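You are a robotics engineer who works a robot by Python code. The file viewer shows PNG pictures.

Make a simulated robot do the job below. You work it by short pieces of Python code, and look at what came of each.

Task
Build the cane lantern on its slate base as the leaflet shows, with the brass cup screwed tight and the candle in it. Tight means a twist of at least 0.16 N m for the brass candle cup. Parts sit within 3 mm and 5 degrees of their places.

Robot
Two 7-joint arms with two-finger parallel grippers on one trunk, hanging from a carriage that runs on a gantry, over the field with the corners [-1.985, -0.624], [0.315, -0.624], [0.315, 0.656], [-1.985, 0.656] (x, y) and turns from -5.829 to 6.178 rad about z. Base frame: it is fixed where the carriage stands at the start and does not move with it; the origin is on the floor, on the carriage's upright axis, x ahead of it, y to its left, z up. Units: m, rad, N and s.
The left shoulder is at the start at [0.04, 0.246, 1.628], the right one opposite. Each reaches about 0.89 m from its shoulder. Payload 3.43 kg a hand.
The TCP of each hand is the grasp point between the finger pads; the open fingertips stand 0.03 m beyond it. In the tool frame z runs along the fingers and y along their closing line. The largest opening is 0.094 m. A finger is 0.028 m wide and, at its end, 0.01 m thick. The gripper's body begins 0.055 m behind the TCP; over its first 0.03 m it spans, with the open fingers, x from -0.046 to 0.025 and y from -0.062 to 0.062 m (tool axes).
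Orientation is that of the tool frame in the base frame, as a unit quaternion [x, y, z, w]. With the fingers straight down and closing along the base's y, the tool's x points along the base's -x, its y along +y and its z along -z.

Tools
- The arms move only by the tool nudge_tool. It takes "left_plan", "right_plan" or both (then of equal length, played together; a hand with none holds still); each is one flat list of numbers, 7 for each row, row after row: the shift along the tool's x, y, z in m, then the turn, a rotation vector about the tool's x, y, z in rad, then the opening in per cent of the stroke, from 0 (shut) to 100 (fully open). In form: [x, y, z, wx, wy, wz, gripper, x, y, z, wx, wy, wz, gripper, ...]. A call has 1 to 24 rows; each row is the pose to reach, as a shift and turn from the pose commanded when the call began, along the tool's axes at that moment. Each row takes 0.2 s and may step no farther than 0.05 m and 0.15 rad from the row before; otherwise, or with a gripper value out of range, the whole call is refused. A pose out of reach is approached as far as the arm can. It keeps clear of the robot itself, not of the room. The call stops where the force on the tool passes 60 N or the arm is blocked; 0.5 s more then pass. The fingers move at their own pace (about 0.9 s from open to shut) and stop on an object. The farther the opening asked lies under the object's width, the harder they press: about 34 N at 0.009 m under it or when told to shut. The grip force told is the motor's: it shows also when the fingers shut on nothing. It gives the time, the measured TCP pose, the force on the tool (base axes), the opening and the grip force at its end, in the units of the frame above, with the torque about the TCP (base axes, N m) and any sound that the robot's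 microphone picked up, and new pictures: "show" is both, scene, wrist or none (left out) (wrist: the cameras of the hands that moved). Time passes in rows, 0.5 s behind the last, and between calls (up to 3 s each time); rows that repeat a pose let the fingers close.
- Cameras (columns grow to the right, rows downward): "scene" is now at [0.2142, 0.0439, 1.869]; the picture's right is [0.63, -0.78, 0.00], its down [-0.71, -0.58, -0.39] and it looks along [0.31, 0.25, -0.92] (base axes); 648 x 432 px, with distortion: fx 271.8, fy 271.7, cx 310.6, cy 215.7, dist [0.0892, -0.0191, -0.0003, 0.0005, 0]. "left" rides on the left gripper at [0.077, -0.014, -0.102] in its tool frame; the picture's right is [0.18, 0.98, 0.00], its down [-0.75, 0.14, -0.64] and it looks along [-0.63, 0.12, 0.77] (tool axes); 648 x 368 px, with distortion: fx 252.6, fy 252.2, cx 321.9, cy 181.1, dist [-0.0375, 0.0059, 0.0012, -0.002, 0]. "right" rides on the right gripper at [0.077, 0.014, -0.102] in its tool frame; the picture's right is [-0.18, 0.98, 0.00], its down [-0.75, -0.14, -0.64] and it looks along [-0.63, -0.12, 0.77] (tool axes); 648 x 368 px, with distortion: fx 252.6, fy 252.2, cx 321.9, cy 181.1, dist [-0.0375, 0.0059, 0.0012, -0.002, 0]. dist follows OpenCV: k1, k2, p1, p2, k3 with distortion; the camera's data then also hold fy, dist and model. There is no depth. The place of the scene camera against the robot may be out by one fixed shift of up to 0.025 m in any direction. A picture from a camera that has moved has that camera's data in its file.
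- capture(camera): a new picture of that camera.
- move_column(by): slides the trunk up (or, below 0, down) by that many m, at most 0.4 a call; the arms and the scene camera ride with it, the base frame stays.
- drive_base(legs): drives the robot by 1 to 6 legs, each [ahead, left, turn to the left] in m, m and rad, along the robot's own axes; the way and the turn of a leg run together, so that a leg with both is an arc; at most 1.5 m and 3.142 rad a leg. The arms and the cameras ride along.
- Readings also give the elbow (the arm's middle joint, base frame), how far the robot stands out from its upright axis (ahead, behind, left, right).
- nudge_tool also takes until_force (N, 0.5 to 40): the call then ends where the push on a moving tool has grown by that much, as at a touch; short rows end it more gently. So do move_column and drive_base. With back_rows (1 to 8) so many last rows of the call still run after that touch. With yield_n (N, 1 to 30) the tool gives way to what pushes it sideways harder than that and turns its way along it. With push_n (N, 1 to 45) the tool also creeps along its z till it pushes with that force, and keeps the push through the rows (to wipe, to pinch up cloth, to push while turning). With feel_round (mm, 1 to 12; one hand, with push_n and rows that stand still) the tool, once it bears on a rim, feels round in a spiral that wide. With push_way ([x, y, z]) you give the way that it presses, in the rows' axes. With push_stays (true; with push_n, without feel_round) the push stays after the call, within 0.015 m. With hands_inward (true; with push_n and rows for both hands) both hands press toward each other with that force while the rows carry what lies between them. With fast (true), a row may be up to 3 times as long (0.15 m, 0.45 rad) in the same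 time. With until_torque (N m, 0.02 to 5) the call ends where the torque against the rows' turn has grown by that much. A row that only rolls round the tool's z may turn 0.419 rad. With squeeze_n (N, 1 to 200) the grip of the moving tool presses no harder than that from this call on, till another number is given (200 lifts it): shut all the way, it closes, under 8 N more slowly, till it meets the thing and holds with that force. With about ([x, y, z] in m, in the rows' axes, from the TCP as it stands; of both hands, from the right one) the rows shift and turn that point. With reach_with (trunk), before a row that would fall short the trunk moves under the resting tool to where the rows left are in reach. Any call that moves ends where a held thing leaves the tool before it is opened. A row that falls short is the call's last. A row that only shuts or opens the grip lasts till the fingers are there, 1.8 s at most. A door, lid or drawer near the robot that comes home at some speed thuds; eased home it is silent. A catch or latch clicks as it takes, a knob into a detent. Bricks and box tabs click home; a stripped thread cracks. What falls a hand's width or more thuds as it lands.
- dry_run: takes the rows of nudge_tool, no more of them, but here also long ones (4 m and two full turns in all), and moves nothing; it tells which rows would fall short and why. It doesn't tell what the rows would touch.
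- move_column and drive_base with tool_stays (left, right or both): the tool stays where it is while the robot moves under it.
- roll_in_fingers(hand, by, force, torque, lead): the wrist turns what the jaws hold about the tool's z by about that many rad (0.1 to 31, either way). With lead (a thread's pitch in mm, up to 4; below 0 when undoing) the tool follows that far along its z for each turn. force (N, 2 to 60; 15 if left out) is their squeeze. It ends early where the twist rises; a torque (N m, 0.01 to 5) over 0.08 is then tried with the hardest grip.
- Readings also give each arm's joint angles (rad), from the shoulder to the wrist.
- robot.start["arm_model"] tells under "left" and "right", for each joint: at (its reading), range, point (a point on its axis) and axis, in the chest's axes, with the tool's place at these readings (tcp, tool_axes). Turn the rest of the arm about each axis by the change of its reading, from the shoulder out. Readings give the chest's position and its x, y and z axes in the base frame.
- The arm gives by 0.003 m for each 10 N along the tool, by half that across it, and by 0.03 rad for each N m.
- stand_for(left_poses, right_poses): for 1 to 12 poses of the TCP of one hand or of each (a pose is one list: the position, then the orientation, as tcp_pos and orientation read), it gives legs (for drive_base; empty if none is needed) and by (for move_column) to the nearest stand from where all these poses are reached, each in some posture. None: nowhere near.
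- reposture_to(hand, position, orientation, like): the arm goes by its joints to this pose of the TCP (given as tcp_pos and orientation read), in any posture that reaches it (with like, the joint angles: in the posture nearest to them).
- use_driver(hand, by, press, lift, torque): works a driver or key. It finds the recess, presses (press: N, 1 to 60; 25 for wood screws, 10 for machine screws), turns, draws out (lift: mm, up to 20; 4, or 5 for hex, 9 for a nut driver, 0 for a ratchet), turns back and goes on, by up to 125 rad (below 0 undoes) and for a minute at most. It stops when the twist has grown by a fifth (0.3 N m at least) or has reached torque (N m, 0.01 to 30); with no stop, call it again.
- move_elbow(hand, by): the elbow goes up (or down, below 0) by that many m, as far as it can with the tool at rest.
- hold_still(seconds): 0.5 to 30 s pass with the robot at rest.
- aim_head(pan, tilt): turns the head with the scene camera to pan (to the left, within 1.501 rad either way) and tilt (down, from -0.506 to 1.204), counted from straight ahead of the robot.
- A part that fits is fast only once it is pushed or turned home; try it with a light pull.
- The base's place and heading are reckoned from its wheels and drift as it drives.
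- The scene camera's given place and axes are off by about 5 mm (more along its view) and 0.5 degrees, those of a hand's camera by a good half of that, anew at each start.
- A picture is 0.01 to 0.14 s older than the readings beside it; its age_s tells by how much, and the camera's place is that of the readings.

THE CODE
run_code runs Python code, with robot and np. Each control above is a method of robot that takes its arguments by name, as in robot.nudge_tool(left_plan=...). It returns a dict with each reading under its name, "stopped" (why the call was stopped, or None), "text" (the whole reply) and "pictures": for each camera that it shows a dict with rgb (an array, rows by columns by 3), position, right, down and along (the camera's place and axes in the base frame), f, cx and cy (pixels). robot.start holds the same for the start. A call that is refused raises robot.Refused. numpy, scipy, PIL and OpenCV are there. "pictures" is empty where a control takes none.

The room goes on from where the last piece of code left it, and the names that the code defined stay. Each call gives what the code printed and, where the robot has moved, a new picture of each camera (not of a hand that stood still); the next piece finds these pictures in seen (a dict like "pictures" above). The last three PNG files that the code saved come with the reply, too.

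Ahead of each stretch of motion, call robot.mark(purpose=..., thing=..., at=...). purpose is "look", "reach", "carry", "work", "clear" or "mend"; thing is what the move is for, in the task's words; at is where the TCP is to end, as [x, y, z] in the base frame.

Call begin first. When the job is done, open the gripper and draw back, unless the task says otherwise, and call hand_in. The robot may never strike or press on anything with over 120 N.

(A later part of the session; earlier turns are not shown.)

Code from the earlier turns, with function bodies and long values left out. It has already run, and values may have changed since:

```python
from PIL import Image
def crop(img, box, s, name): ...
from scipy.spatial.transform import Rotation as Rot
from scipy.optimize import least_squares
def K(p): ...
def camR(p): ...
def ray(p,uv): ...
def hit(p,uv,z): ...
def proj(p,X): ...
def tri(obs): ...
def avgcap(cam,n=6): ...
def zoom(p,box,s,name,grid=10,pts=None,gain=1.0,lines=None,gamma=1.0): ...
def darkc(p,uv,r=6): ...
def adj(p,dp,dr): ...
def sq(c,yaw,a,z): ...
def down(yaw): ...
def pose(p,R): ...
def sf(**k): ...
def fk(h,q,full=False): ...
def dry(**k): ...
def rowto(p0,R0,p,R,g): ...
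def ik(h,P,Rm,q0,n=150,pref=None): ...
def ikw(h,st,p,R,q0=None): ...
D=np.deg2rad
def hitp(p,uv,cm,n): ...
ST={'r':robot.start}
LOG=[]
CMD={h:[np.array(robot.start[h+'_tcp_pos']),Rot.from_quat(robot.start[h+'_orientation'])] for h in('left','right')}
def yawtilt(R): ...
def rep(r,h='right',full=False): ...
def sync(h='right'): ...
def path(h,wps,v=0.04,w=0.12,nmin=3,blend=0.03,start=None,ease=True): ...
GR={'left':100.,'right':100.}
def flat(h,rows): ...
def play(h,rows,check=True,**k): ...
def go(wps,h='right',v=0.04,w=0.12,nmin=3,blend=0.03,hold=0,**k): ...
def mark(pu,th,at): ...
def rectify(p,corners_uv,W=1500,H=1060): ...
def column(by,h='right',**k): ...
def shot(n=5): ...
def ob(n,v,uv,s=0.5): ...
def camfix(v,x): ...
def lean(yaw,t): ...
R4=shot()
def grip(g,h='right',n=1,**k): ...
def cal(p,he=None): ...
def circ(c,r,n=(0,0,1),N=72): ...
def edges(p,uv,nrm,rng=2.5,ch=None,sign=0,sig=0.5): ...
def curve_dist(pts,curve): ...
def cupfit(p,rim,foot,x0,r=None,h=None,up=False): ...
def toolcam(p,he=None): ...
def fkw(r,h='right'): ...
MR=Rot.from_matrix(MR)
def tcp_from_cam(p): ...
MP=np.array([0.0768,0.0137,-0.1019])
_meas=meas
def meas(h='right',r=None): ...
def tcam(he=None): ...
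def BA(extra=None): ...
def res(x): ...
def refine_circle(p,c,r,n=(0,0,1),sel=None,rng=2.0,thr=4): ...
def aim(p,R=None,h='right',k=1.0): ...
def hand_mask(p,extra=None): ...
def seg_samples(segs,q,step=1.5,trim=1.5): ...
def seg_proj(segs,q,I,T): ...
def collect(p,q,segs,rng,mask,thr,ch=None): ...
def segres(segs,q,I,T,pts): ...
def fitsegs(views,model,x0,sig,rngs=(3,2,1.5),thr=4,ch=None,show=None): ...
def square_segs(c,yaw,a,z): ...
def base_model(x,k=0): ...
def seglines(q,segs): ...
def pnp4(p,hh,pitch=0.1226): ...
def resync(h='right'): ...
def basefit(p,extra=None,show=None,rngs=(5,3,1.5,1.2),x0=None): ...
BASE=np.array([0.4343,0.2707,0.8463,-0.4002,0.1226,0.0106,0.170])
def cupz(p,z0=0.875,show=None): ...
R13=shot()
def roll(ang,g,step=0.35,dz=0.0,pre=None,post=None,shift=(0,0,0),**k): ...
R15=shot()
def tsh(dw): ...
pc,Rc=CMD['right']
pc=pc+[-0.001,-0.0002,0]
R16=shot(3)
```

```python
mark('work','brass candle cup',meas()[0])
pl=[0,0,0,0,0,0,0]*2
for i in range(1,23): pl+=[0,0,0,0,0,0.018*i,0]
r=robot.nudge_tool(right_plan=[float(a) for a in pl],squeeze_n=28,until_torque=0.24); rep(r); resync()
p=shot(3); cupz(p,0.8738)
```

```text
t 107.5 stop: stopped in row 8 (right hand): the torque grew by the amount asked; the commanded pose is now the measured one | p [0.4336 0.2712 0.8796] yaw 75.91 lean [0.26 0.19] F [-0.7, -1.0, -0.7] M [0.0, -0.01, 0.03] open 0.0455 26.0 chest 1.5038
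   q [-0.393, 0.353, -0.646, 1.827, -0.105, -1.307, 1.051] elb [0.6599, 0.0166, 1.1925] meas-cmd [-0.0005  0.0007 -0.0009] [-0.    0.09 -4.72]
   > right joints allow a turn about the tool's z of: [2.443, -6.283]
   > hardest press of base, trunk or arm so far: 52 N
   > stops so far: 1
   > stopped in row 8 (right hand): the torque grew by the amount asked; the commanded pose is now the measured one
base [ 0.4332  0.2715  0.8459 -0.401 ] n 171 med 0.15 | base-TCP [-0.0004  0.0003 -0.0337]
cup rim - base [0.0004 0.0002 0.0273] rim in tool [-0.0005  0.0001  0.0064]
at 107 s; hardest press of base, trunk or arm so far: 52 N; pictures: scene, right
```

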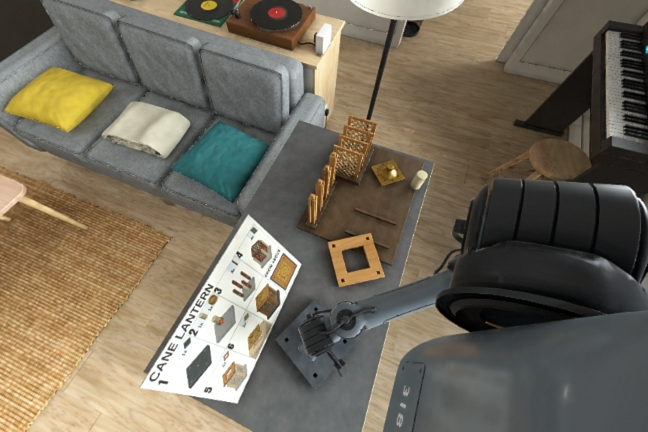

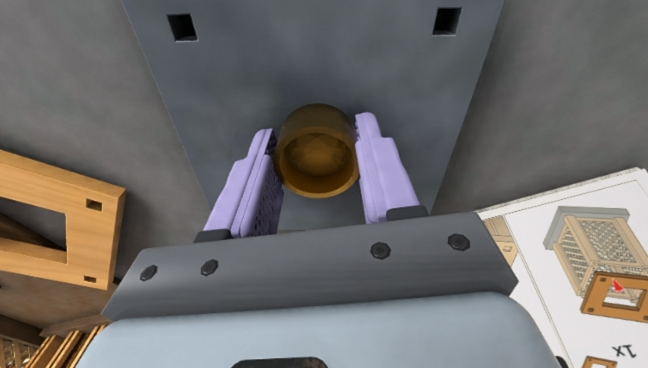

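```python
pl=[0,0,0,0,0,0.007,0]+[0,0,0,0,0,0.013,0]*6
r=robot.nudge_tool(right_plan=[float(a) for a in pl]); CMD['right'][1]=CMD['right'][1]*Rot.from_rotvec([0,0,.013]); rep(r,full=True)
```

```text
t 108.9 stop: None | p [0.4347 0.27   0.8798] yaw 75.76 lean [0.17 0.12] F [0.1, 0.5, 0.5] M [0.01, -0.04, 0.23] open 0.0455 26.4 chest 1.5038
   q [-0.393, 0.351, -0.646, 1.827, -0.101, -1.307, 1.052] elb [0.6599, 0.0166, 1.1925] meas-cmd [ 0.001  -0.0013  0.0002] [ 0.06 -0.08  0.59]
   > time: 108.9
   > left_tcp_pos: [0.0396, 0.3622, 1.0284]
   > left_orientation: [-0.702, 0.713, -0.001, 0.0]
   > left_force: [-0.8, -1.0, -0.1]
   > left_mean force: [-0.07, 0.15, 0.21]
   > left_moment: [0.0, -0.05, 0.0]
   > left_opening: 0.0939
   > left_gripper_force: 0.1
   > left_joint angles: [-0.464, -0.038, 0.099, 2.206, 0.066, -1.742, -0.171]
   > left_elbow: [0.0776, 0.0021, 1.1876]
   > right_tcp_pos: [0.4341, 0.2708, 0.8796]
   > right_orientation: [-0.615, 0.789, -0.001, -0.002]
   > right_force: [0.1, 0.5, 0.5]
   > right_mean force: [0.11, 0.01, 0.05]
   > right_moment: [0.01, -0.04, 0.23]
   > right_opening: 0.0455
   > right_gripper_force: 26.4
   > right_joint angles: [-0.393, 0.351, -0.646, 1.827, -0.101, -1.307, 1.052]
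   > right_elbow: [0.6599, 0.0166, 1.1925]
   > right joints allow a turn about the tool's z of: [2.443, -6.283]
   > trunk travel left (down, up): [-0.657, 0.124]
   > robot x, y, heading: [0.3123, 0.0866, 1.555]
   > stands out: [0.321, 0.148, 0.342, 0.422]
   > chest position: [0.3149, 0.0826, 1.5038]
   > chest axes: [[0.016, 0.9999, 0.0], [-0.9999, 0.016, 0.0], [0.0, 0.0, 1.0]]
   > head pan, tilt: [-1.15, 1.1]
   > hardest press of base, trunk or arm so far: 52 N
   > stops so far: 1
at 109 s; hardest press of base, trunk or arm so far: 52 N; pictures: scene
```

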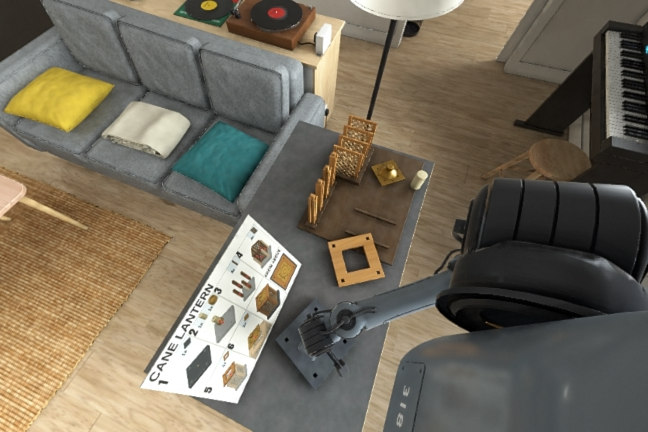

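```python
def fused(r,pic):
    a=_meas('right',r); b=tcp_from_cam(pic); c=fkw(r)
    return 0.55*a[0]+0.25*b[0]+0.2*c[0], Rot.concatenate([a[1],b[1],c[1]]).mean([.4,.45,.15])
def meas(h='right',r=None):
    if h=='right': return fused(r or ST['r'],robot.capture(camera='right')['pictures']['right'])
    return _meas(h,r)
def setpose(p,P,R):
    p['tcp']=(P,R); p['position']=P+R.apply(MP); M=(R*MR).as_matrix(); p['right'],p['down'],p['along']=M[:,0],M[:,1],M[:,2]; return p
def shot(n=5):
    p=avgcap('right',n); setpose(p,*fused(ST['r'],p)); p['q']=ST['r']['right_joint angles']; p['open']=ST['r']['right_opening']; return p
def rep(r,h='right',full=False):
    ST['r']=r; LOG.append({k:v for k,v in r.items() if k!='pictures'})
    p,R=meas(h,r); y,t=yawtilt(R)
    print('t',r['time'],'stop:',r['stopped'],'| p',p,'yaw %.2f'%y,'lean',np.round(t,2),'F',r.get(h+'_mean force',r[h+'_force']),'M',r[h+'_moment'],'open',r[h+'_opening'],r[h+'_gripper_force'],'chest',r['chest position'][2])
    print('   q',r[h+'_joint angles'],'elb',r[h+'_elbow'],'meas-cmd',p-CMD[h][0],np.round(np.degrees((R*CMD[h][1].inv()).as_rotvec()),2))
    known=('time','left_','right_','trunk travel','robot x','stands out','chest ','head pan','right joints allow','hardest press','stops so far','stopped')
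    for l in r['text'].split('\n'):
        if full or not l.startswith(known): print('   >',l)
BASE[:4]=[0.434,0.271,0.8463,-0.4005]
mark('clear','brass candle cup',meas()[0]+[0,0,0.06])
r=grip(70)
p_,R_=CMD['right']
mark('reach','candle',[1.105,0.125,0.892])
r=go([(p_+[0,0,0.05],R_,70),([0.55,0.25,0.97],down(D(65)),70),([1.085,0.12,0.975],down(D(15)),70)],v=0.042)
R17=shot(); S7=avgcap('scene',6)
Image.fromarray(R17['rgb']).resize((1296,736),Image.BICUBIC).save('b.png')
zoom(R17,(250,30,400,180),7,'a.png')
```

```text
t 109.7 stop: None | p [0.4344 0.2709 0.8798] yaw 75.39 lean [0.06 0.16] F [-0.35, 0.16, 0.22] M [0.03, 0.03, -0.01] open 0.0654 0.1 chest 1.5038
   q [-0.394, 0.351, -0.644, 1.827, -0.098, -1.307, 1.056] elb [0.6599, 0.0166, 1.1925] meas-cmd [ 0.0008 -0.0003  0.0001] [ 0.02 -0.2   0.22]
t 116.0 stop: None | p [1.0853 0.1222 0.9771] yaw 15.20 lean [ 0.16 -0.21] F [-1.0, 0.1, 0.0] M [0.01, 0.01, 0.01] open 0.0654 0.1 chest 1.5048
   q [-0.093, 1.588, -1.44, 1.141, -0.038, 0.45, 2.843] elb [0.9005, 0.1147, 1.4797] meas-cmd [0.0003 0.0022 0.0021] [0.21 0.16 0.2 ]
at 116 s; hardest press of base, trunk or arm so far: 52 N; pictures: scene, right, b.png, a.png
```

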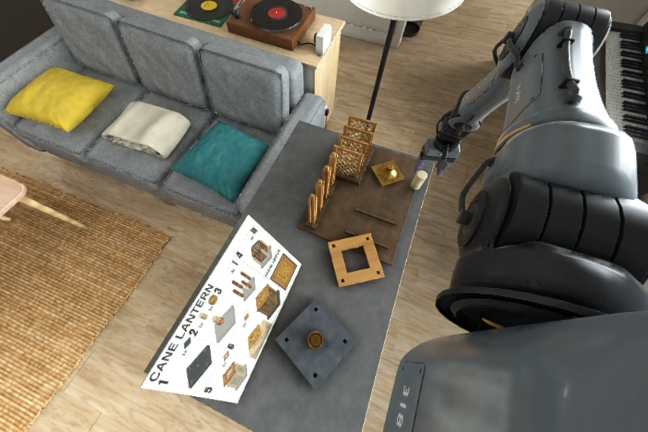

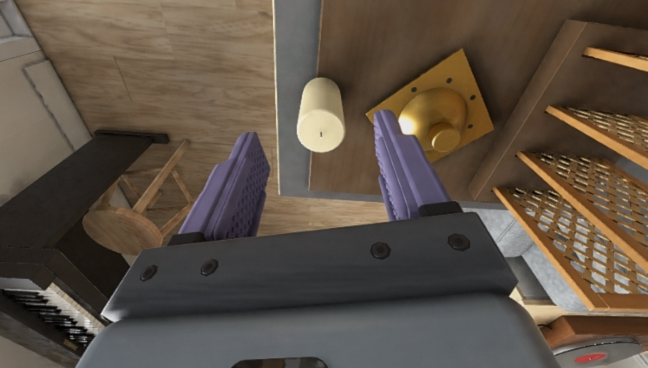

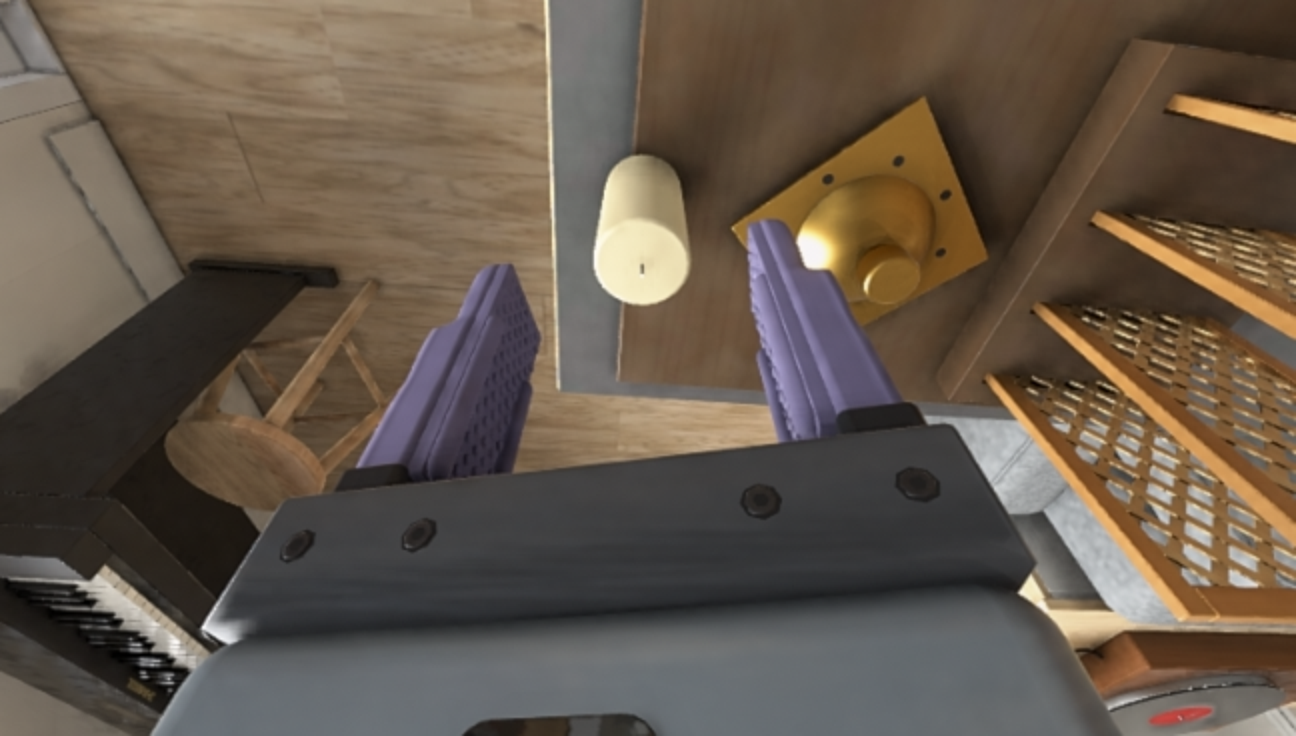

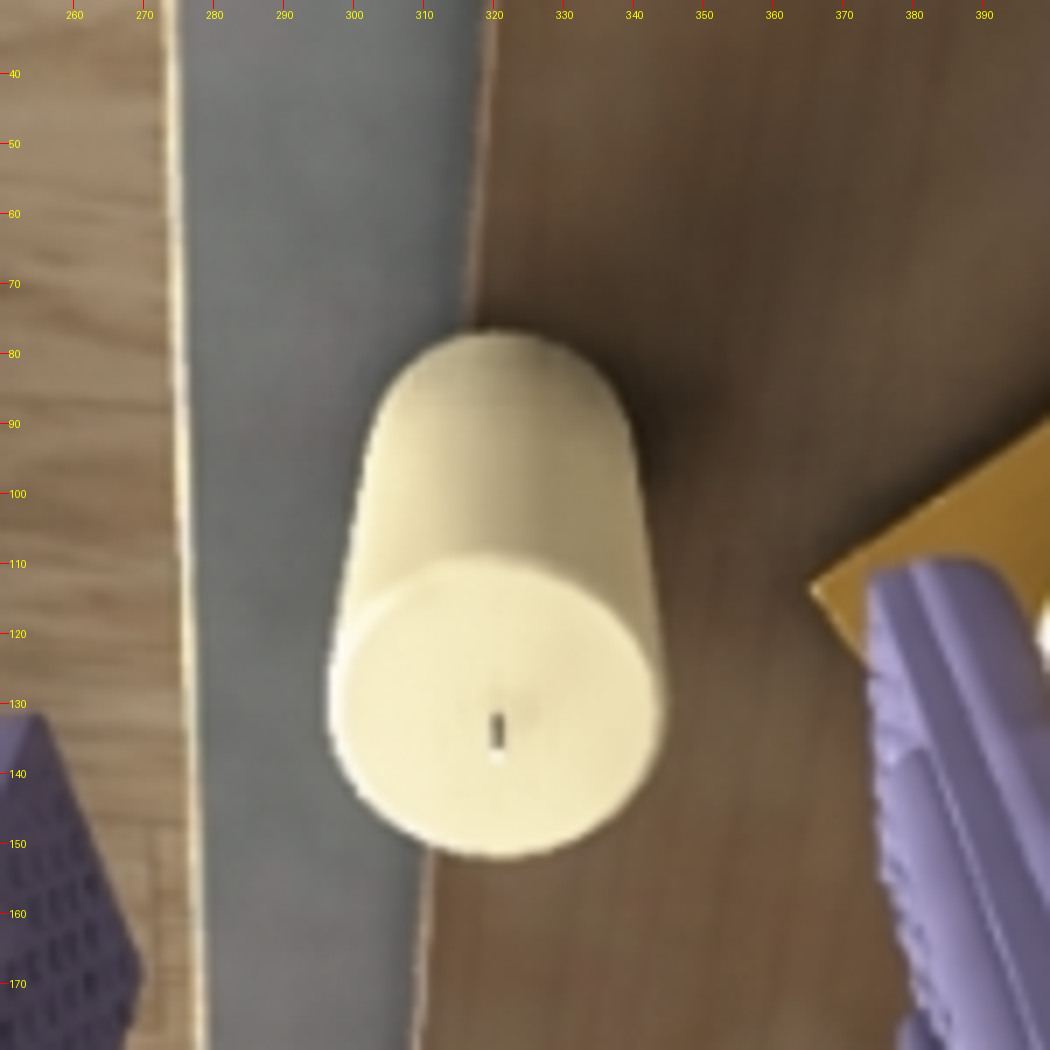

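```python
top=[(296.4,130),(300,119),(309,110.7),(320,108.7),(332,111.8),(341,120),(344.3,131),(341,141),(332,149),(320.5,151.9),(309,149),(300,141)]
foot=[(304,87),(311,79.5),(320.3,76.8),(330,79),(337,85.5)]
q=cal(R17)
def res(x): return np.r_[curve_dist(np.array(top,float),proj(q,circ(x[:3],x[3]))),curve_dist(np.array(foot,float),proj(q,circ([x[0],x[1],0.8265],x[3])))]
s=least_squares(res,[1.105,.125,.9,.019]); print(s.x,np.round(s.fun,1)); CAN=s.x
print('tray corner',hit(q,(309,190),0.8265),'cap knob',tri([(cal(R4),(97,140)),(q,(446,139.5))]))
zoom(R17,(440,0,648,330),4,'a.png')
```

```text
[1.1036 0.1256 0.901  0.0188] [-0.1 -0.1  0.5  0.1 -0.2 -0.3 -0.1 -0.1  0.1  0.3  0.  -0.2 -0.1 -0.2 -0.1  0.1  0.3]
tray corner [1.2334 0.1207 0.8265] cap knob (array([1.1138, 0.2416, 0.8778]), [array([0.2, 0.2]), array([-0.2, -0.1])])
at 116 s; hardest press of base, trunk or arm so far: 52 N; pictures: a.png
```

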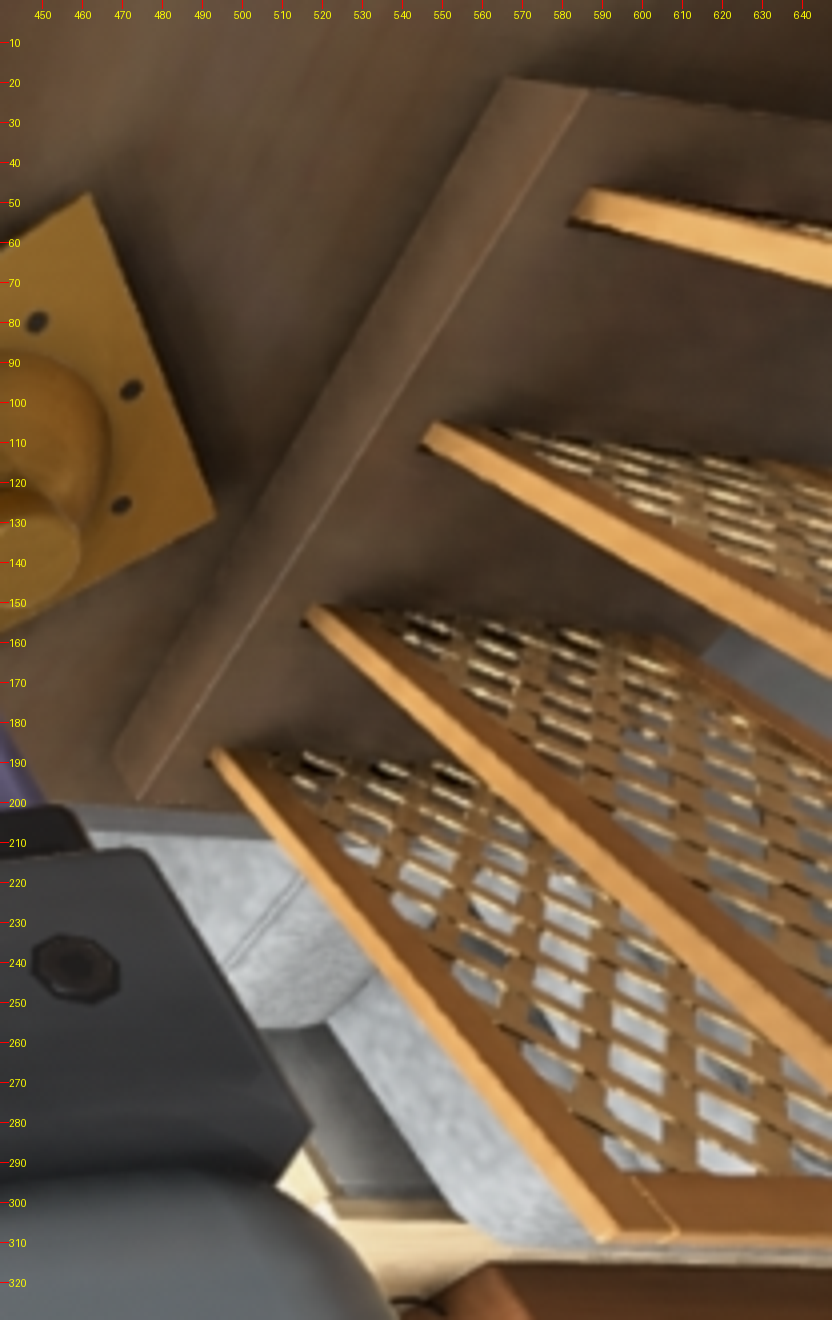

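```python
resync()
pg=np.array([CAN[0],CAN[1],0.897]); Rg=down(D(40))
mark('reach','candle',pg)
r=go([(pg+[0,0,0.045],down(D(30)),66),(pg,Rg,62)],v=0.025,blend=0.012)
R18=shot(); q=cal(R18)
c=CAN[:3].copy(); mk=hand_mask(R18)
zoom(R18,(220,50,420,220),6,'a.png',lines=[proj(q,circ([CAN[0],CAN[1],z],CAN[3])) for z in(CAN[2],0.8265)])
```

```text
t 118.2 stop: None | p [1.1035 0.1256 0.8978] yaw 39.77 lean [-0.17  0.2 ] F [-0.1, 0.4, 0.0] M [0.04, -0.01, 0.0] open 0.0587 0.1 chest 1.5048
   q [0.01, 1.244, -1.473, 0.641, -0.127, 0.595, 2.327] elb [0.8729, 0.1161, 1.3665] meas-cmd [-0.      0.0001  0.0008] [-0.2  -0.17 -0.23]
at 118 s; hardest press of base, trunk or arm so far: 52 N; pictures: scene, right, a.png
```

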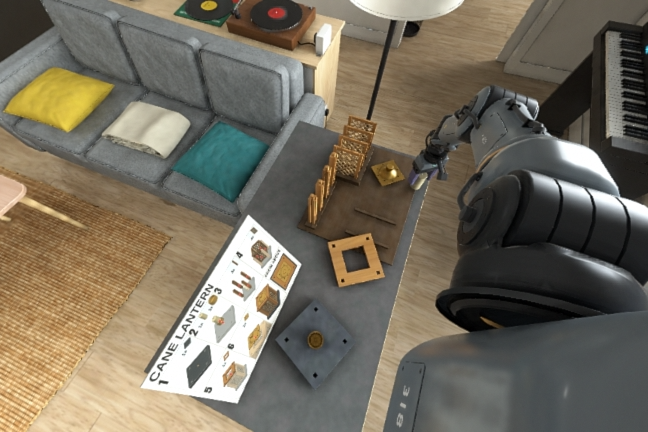

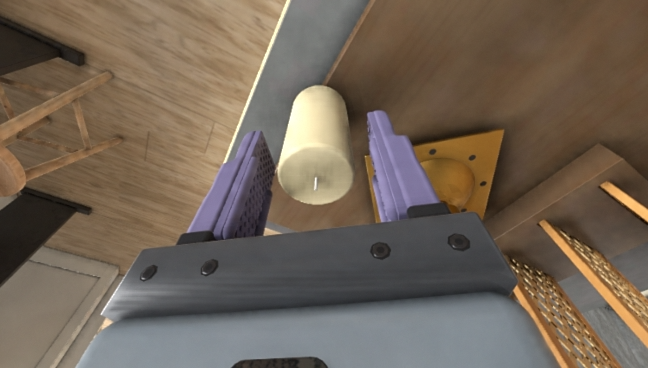

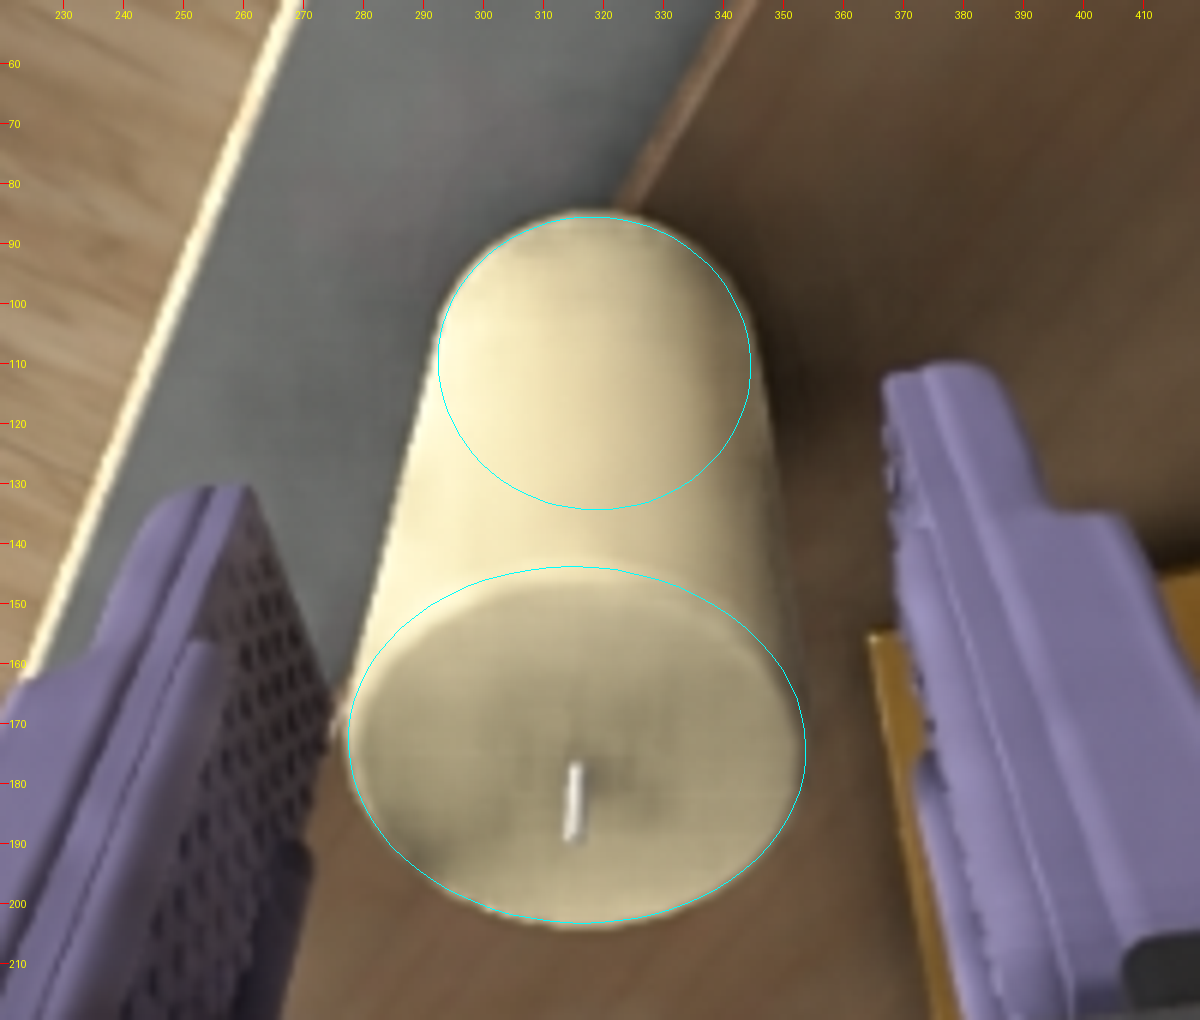

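```python
r=grip(0,squeeze_n=15)
R19=shot(3)
if 0.034<r['right_opening']<0.039:
    p_,R_=CMD['right']; mark('carry','candle',[BASE[0],BASE[1],0.926])
    r=go([(p_+[-0.005,0,0.06],R_,0),([0.52,0.255,0.985],down(D(110)),0),([BASE[0],BASE[1],0.956],down(D(115)),0)],v=0.042)
    R20=shot(); canm=[[(288,80),(348,80),(358,175),(340,206),(290,206),(274,175)],[(275,75),(360,75),(360,150),(275,150)]]
    x=basefit(R20,canm,'a.png')
    zoom(R20,(220,50,420,220),6,'b.png')
```

```text
t 119.8 stop: None | p [1.1035 0.1256 0.8978] yaw 39.77 lean [-0.14  0.16] F [0.02, 0.14, -0.04] M [0.04, 0.01, 0.0] open 0.0375 13.1 chest 1.5048
   q [0.01, 1.244, -1.473, 0.641, -0.127, 0.595, 2.327] elb [0.8703, 0.1186, 1.3667] meas-cmd [-0.      0.0001  0.0008] [-0.16 -0.14 -0.23]
t 124.3 stop: None | p [0.436  0.2711 0.9523] yaw 114.70 lean [-0.34 -0.02] F [-0.1, -0.5, -1.0] M [0.0, 0.0, 0.01] open 0.0375 12.8 chest 1.5027
   q [0.588, 0.588, -1.569, 1.981, -1.325, -0.962, 2.389] elb [0.7274, 0.2818, 1.2531] meas-cmd [ 0.002   0.0001 -0.0037] [ 0.02 -0.34 -0.3 ]
base [ 0.4346  0.2707  0.8459 -0.3982] n 117 med 0.11 | base-TCP [-0.0014 -0.0004 -0.1064]
at 124 s; hardest press of base, trunk or arm so far: 52 N; pictures: scene, right, a.png, b.png
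```

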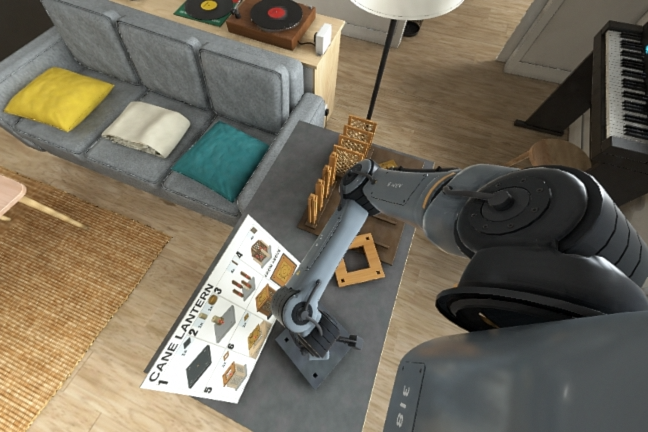

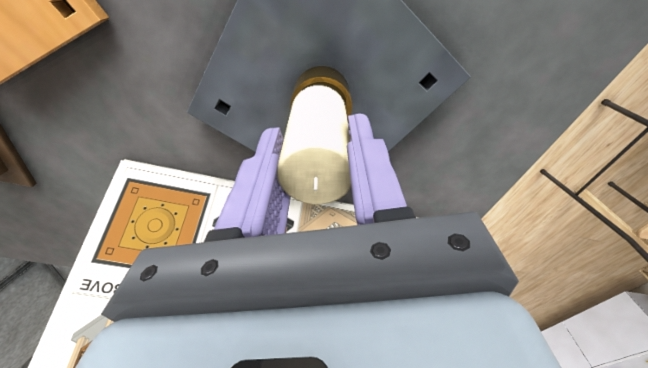

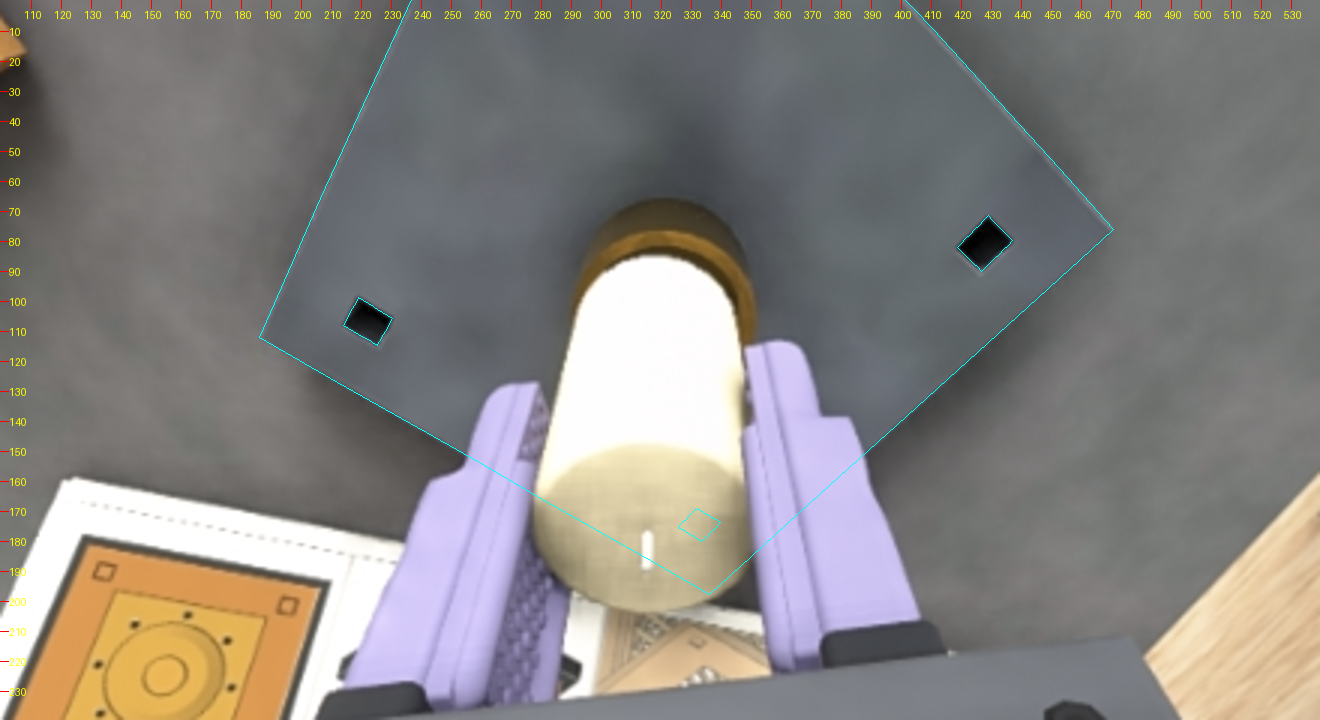

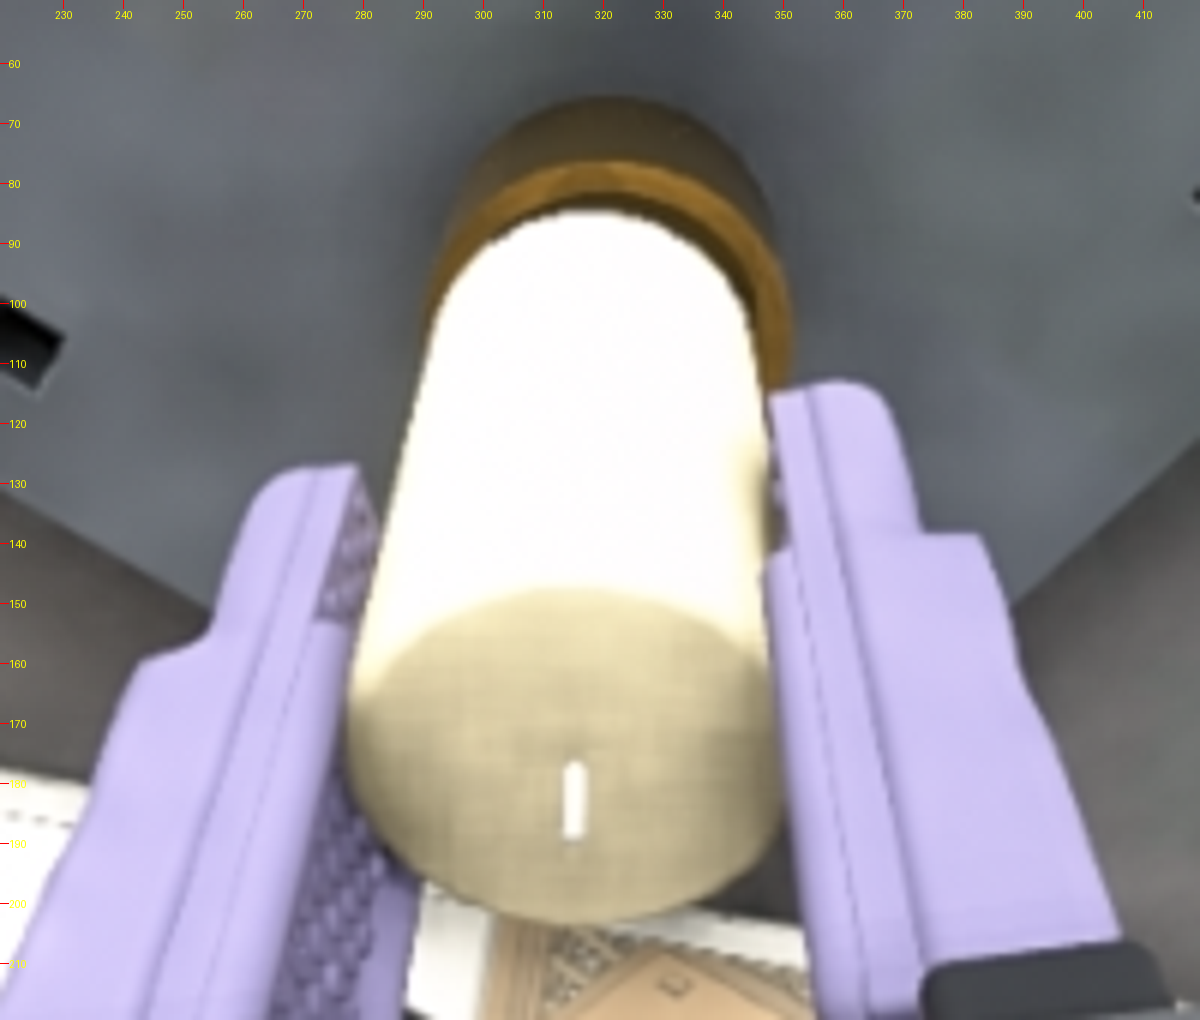

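```python
P,R=R20['tcp']; q=cal(R20)
ft=refine_circle(R20,P+R.apply([0,0,0.0713]),0.0189,sel=lambda uv:uv[:,1]<101,thr=10)
s=least_squares(lambda z:curve_dist(ft,proj(q,circ(P+R.apply([z[0],z[1],0.0713]),z[2]))),[0,0,.0189]); print(s.x,len(ft))
foot_w=P+R.apply([s.x[0],s.x[1],0.0713]); d=np.r_[x[:2]-foot_w[:2],0]; print(d)
pc,Rc=CMD['right']
rows=[(pc+d+[0,0,-0.001],Rc,0),(pc+d+[0,0,-0.003],Rc,0)]+[(pc+d+[0,0,-z],Rc,0) for z in np.arange(0.0055,0.034,0.0025)]
r=play('right',rows,until_force=5)
R21=shot(); x=basefit(R21,canm); zoom(R21,(220,50,420,220),6,'b.png')
```

```text
[ 0.     -0.      0.0195] 25
[-0.0019 -0.0004  0.    ]
t 126.0 stop: stopped in row 6 (right hand): the force on the tool changed by as much as was asked; the commanded pose now lies on the row's line, as far along as the tool got | p [0.4327 0.2704 0.9425] yaw 114.68 lean [-0.34 -0.09] F [-0.2, 0.5, 0.0] M [0.01, 0.0, -0.02] open 0.0375 12.7 chest 1.5026
   q [0.574, 0.585, -1.574, 1.953, -1.272, -0.97, 2.337] elb [0.7277, 0.2802, 1.2518] meas-cmd [ 0.0005 -0.0002  0.0195] [ 0.09 -0.34 -0.32]
base [ 0.4335  0.2708  0.8459 -0.398 ] n 123 med 0.10 | base-TCP [ 0.0008  0.0004 -0.0966]
at 126 s; hardest press of base, trunk or arm so far: 52 N; pictures: scene, right, b.png
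```

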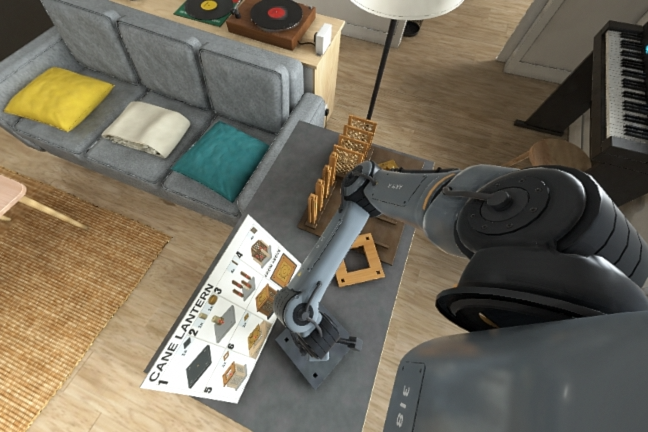

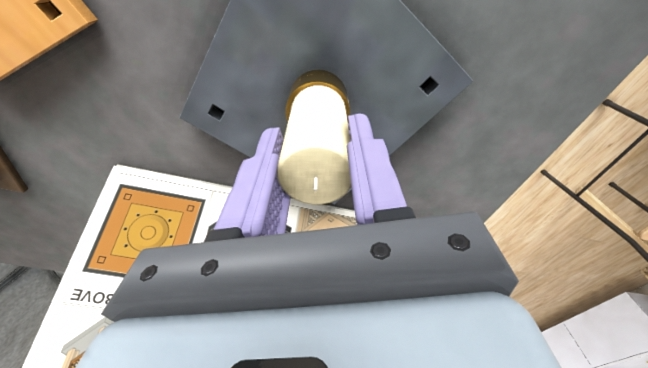

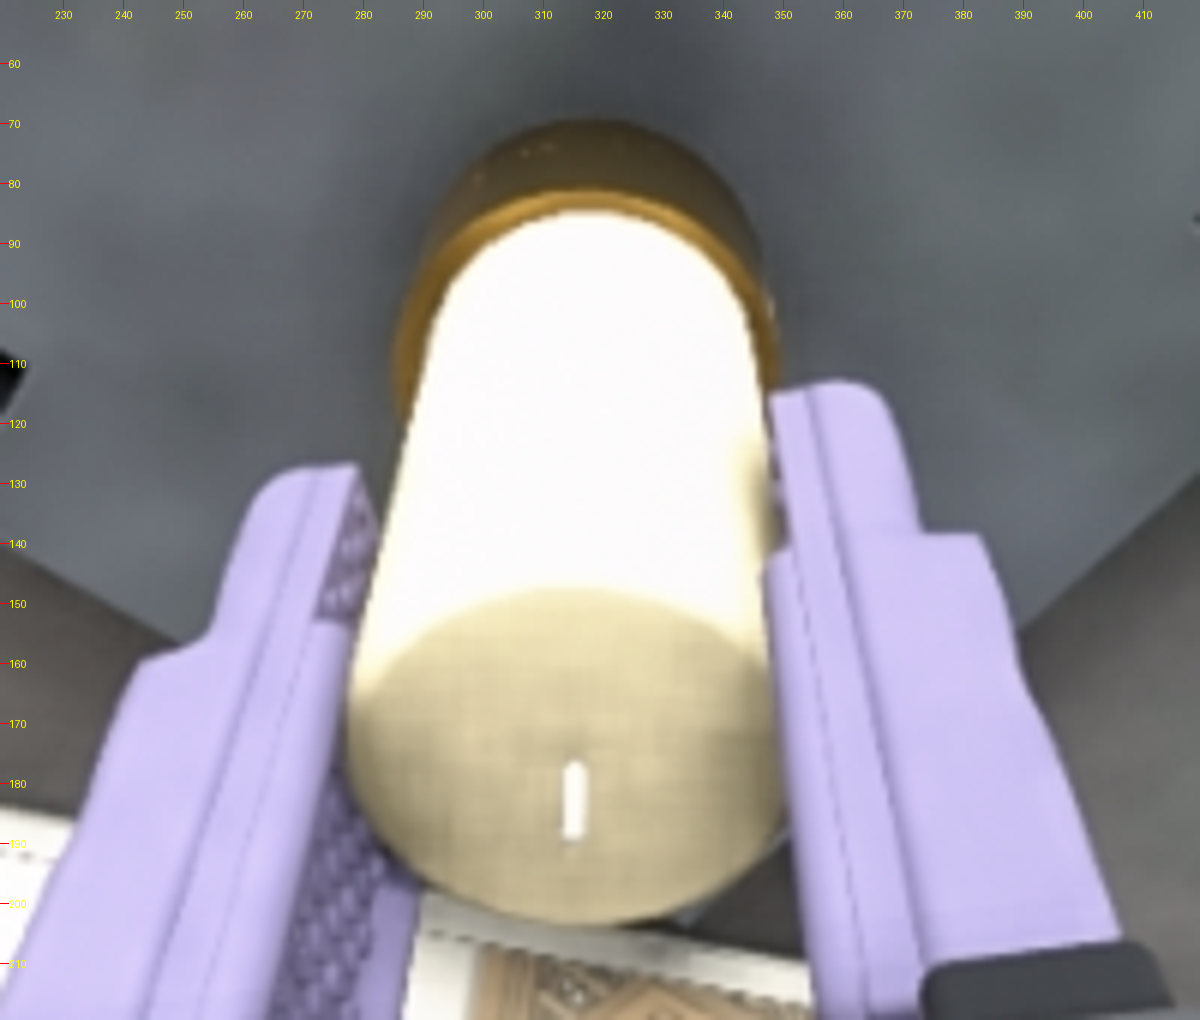

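```python
mark('work','candle',[BASE[0],BASE[1],0.926])
sh=list(tsh([0.0004,0.0004,0]))
r=robot.nudge_tool(right_plan=[float(a) for a in (sh+[0,0,0,0])*4],push_n=14,feel_round=2,squeeze_n=22); rep(r); resync()
R22=shot(); x=basefit(R22,canm); zoom(R22,(220,50,420,220),6,'b.png')
```

```text
t 144.6 stop: None | p [0.4324 0.2715 0.9268] yaw 114.69 lean [-0.54  0.23] F [0.46, 2.14, 6.63] M [0.13, -0.04, 0.11] open 0.0372 20.0 chest 1.5026
   q [0.517, 0.583, -1.529, 1.897, -1.215, -0.988, 2.229] elb [0.7252, 0.2633, 1.2421] meas-cmd [-0.0002  0.0011 -0.0158] [-0.32 -0.21  0.01]
   > the right tool went since the first touch: [-0.0005, 0.0001, 0.0]
base [ 0.4335  0.2704  0.8461 -0.3993] n 127 med 0.09 | base-TCP [ 0.001  -0.0011 -0.0807]
at 145 s; hardest press of base, trunk or arm so far: 52 N; pictures: scene, right, b.png
```

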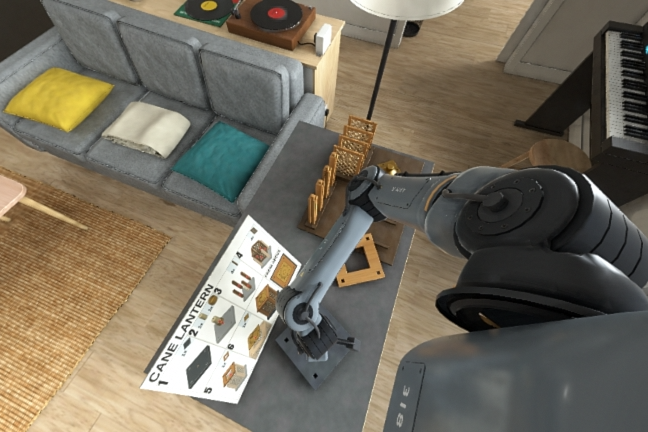

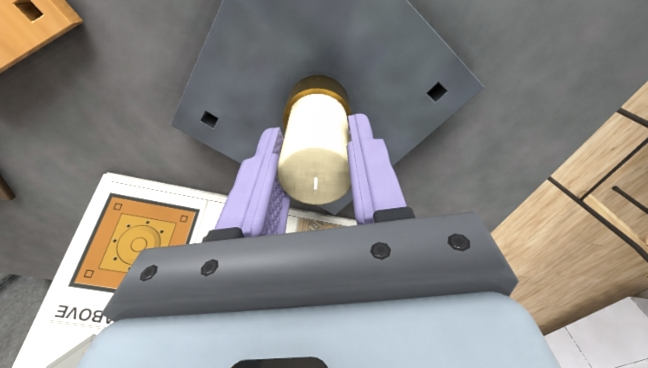

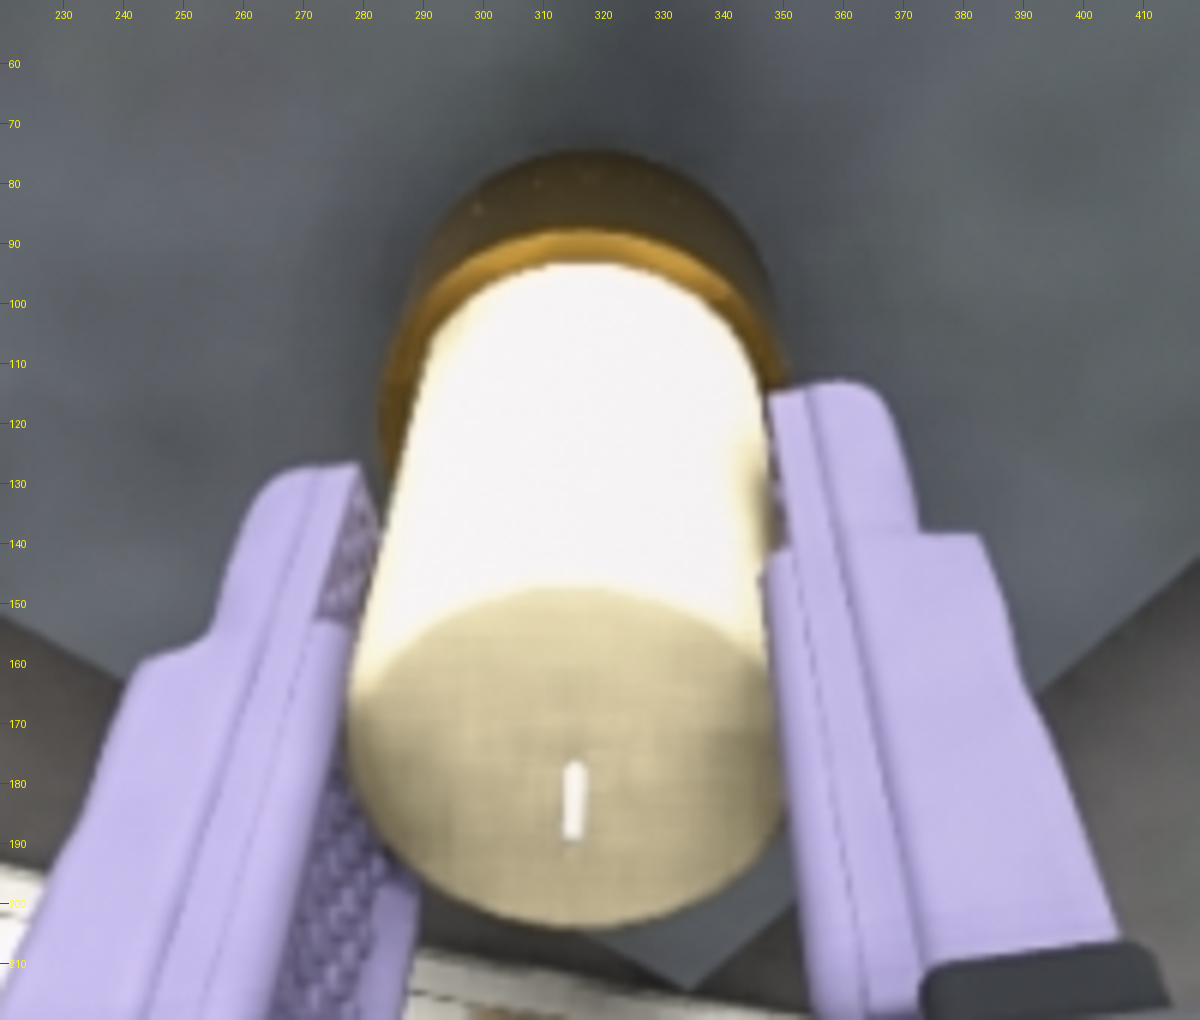

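```python
q=cal(R13); P13=R13['tcp'][0]
for zz in (0.016,0.018,0.020): print('floor depth',zz,proj(q,circ(P13+[0,0,-0.0069-zz],0.0196))[:,1].max())
mark('clear','candle',meas()[0]+[0,0,0.1])
r=grip(58)
r=column(0.10); resync()
R23=shot(3); x=basefit(R23,[[(280,20),(365,20),(365,130),(280,130)]])
mark('reach','first post',[0.797,0.436,0.99])
r=go([([0.797,0.432,1.078],down(D(90)),40)],v=0.04)
R24=shot()
zoom(R24,(60,10,420,240),3.7,'a.png')
```

```text
floor depth 0.016 174.54329090683424
floor depth 0.018 172.56387904692633
floor depth 0.02 170.62235706340752
t 146.2 stop: None | p [0.4323 0.2712 0.9273] yaw 114.78 lean [-0.76  0.12] F [0.45, 0.41, -0.19] M [0.04, 0.05, -0.01] open 0.0542 0.0 chest 1.5027
   q [0.517, 0.583, -1.529, 1.897, -1.222, -0.991, 2.234] elb [0.7236, 0.2662, 1.2436] meas-cmd [-0.0001 -0.0003  0.0005] [ 0.1  -0.21  0.09]
t 148.0 stop: None | p [0.4316 0.2716 1.0266] yaw 114.79 lean [-0.68  0.09] F [-0.6, 0.0, 0.0] M [0.02, 0.0, -0.03] open 0.0542 0.1 chest 1.5996
   q [0.518, 0.581, -1.525, 1.904, -1.236, -0.991, 2.248] elb [0.7224, 0.2698, 1.3399] meas-cmd [-0.0009  0.      0.0029] [ 0.13 -0.14  0.1 ]
base [ 0.4334  0.2711  0.8454 -0.3977] n 144 med 0.11 | base-TCP [ 0.0018 -0.0005 -0.1812]
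t 151.1 stop: None | p [0.7989 0.4313 1.0783] yaw 90.02 lean [-0.09  0.13] F [1.6, -0.3, 0.4] M [0.03, -0.01, 0.03] open 0.038 0.0 chest 1.6032
   q [0.668, 1.244, -1.274, 1.583, -0.995, -0.264, 1.772] elb [0.875, 0.2049, 1.4998] meas-cmd [ 0.0019 -0.0007  0.0003] [-0.13 -0.09  0.02]
at 151 s; hardest press of base, trunk or arm so far: 52 N; pictures: scene, right, left, a.png
```

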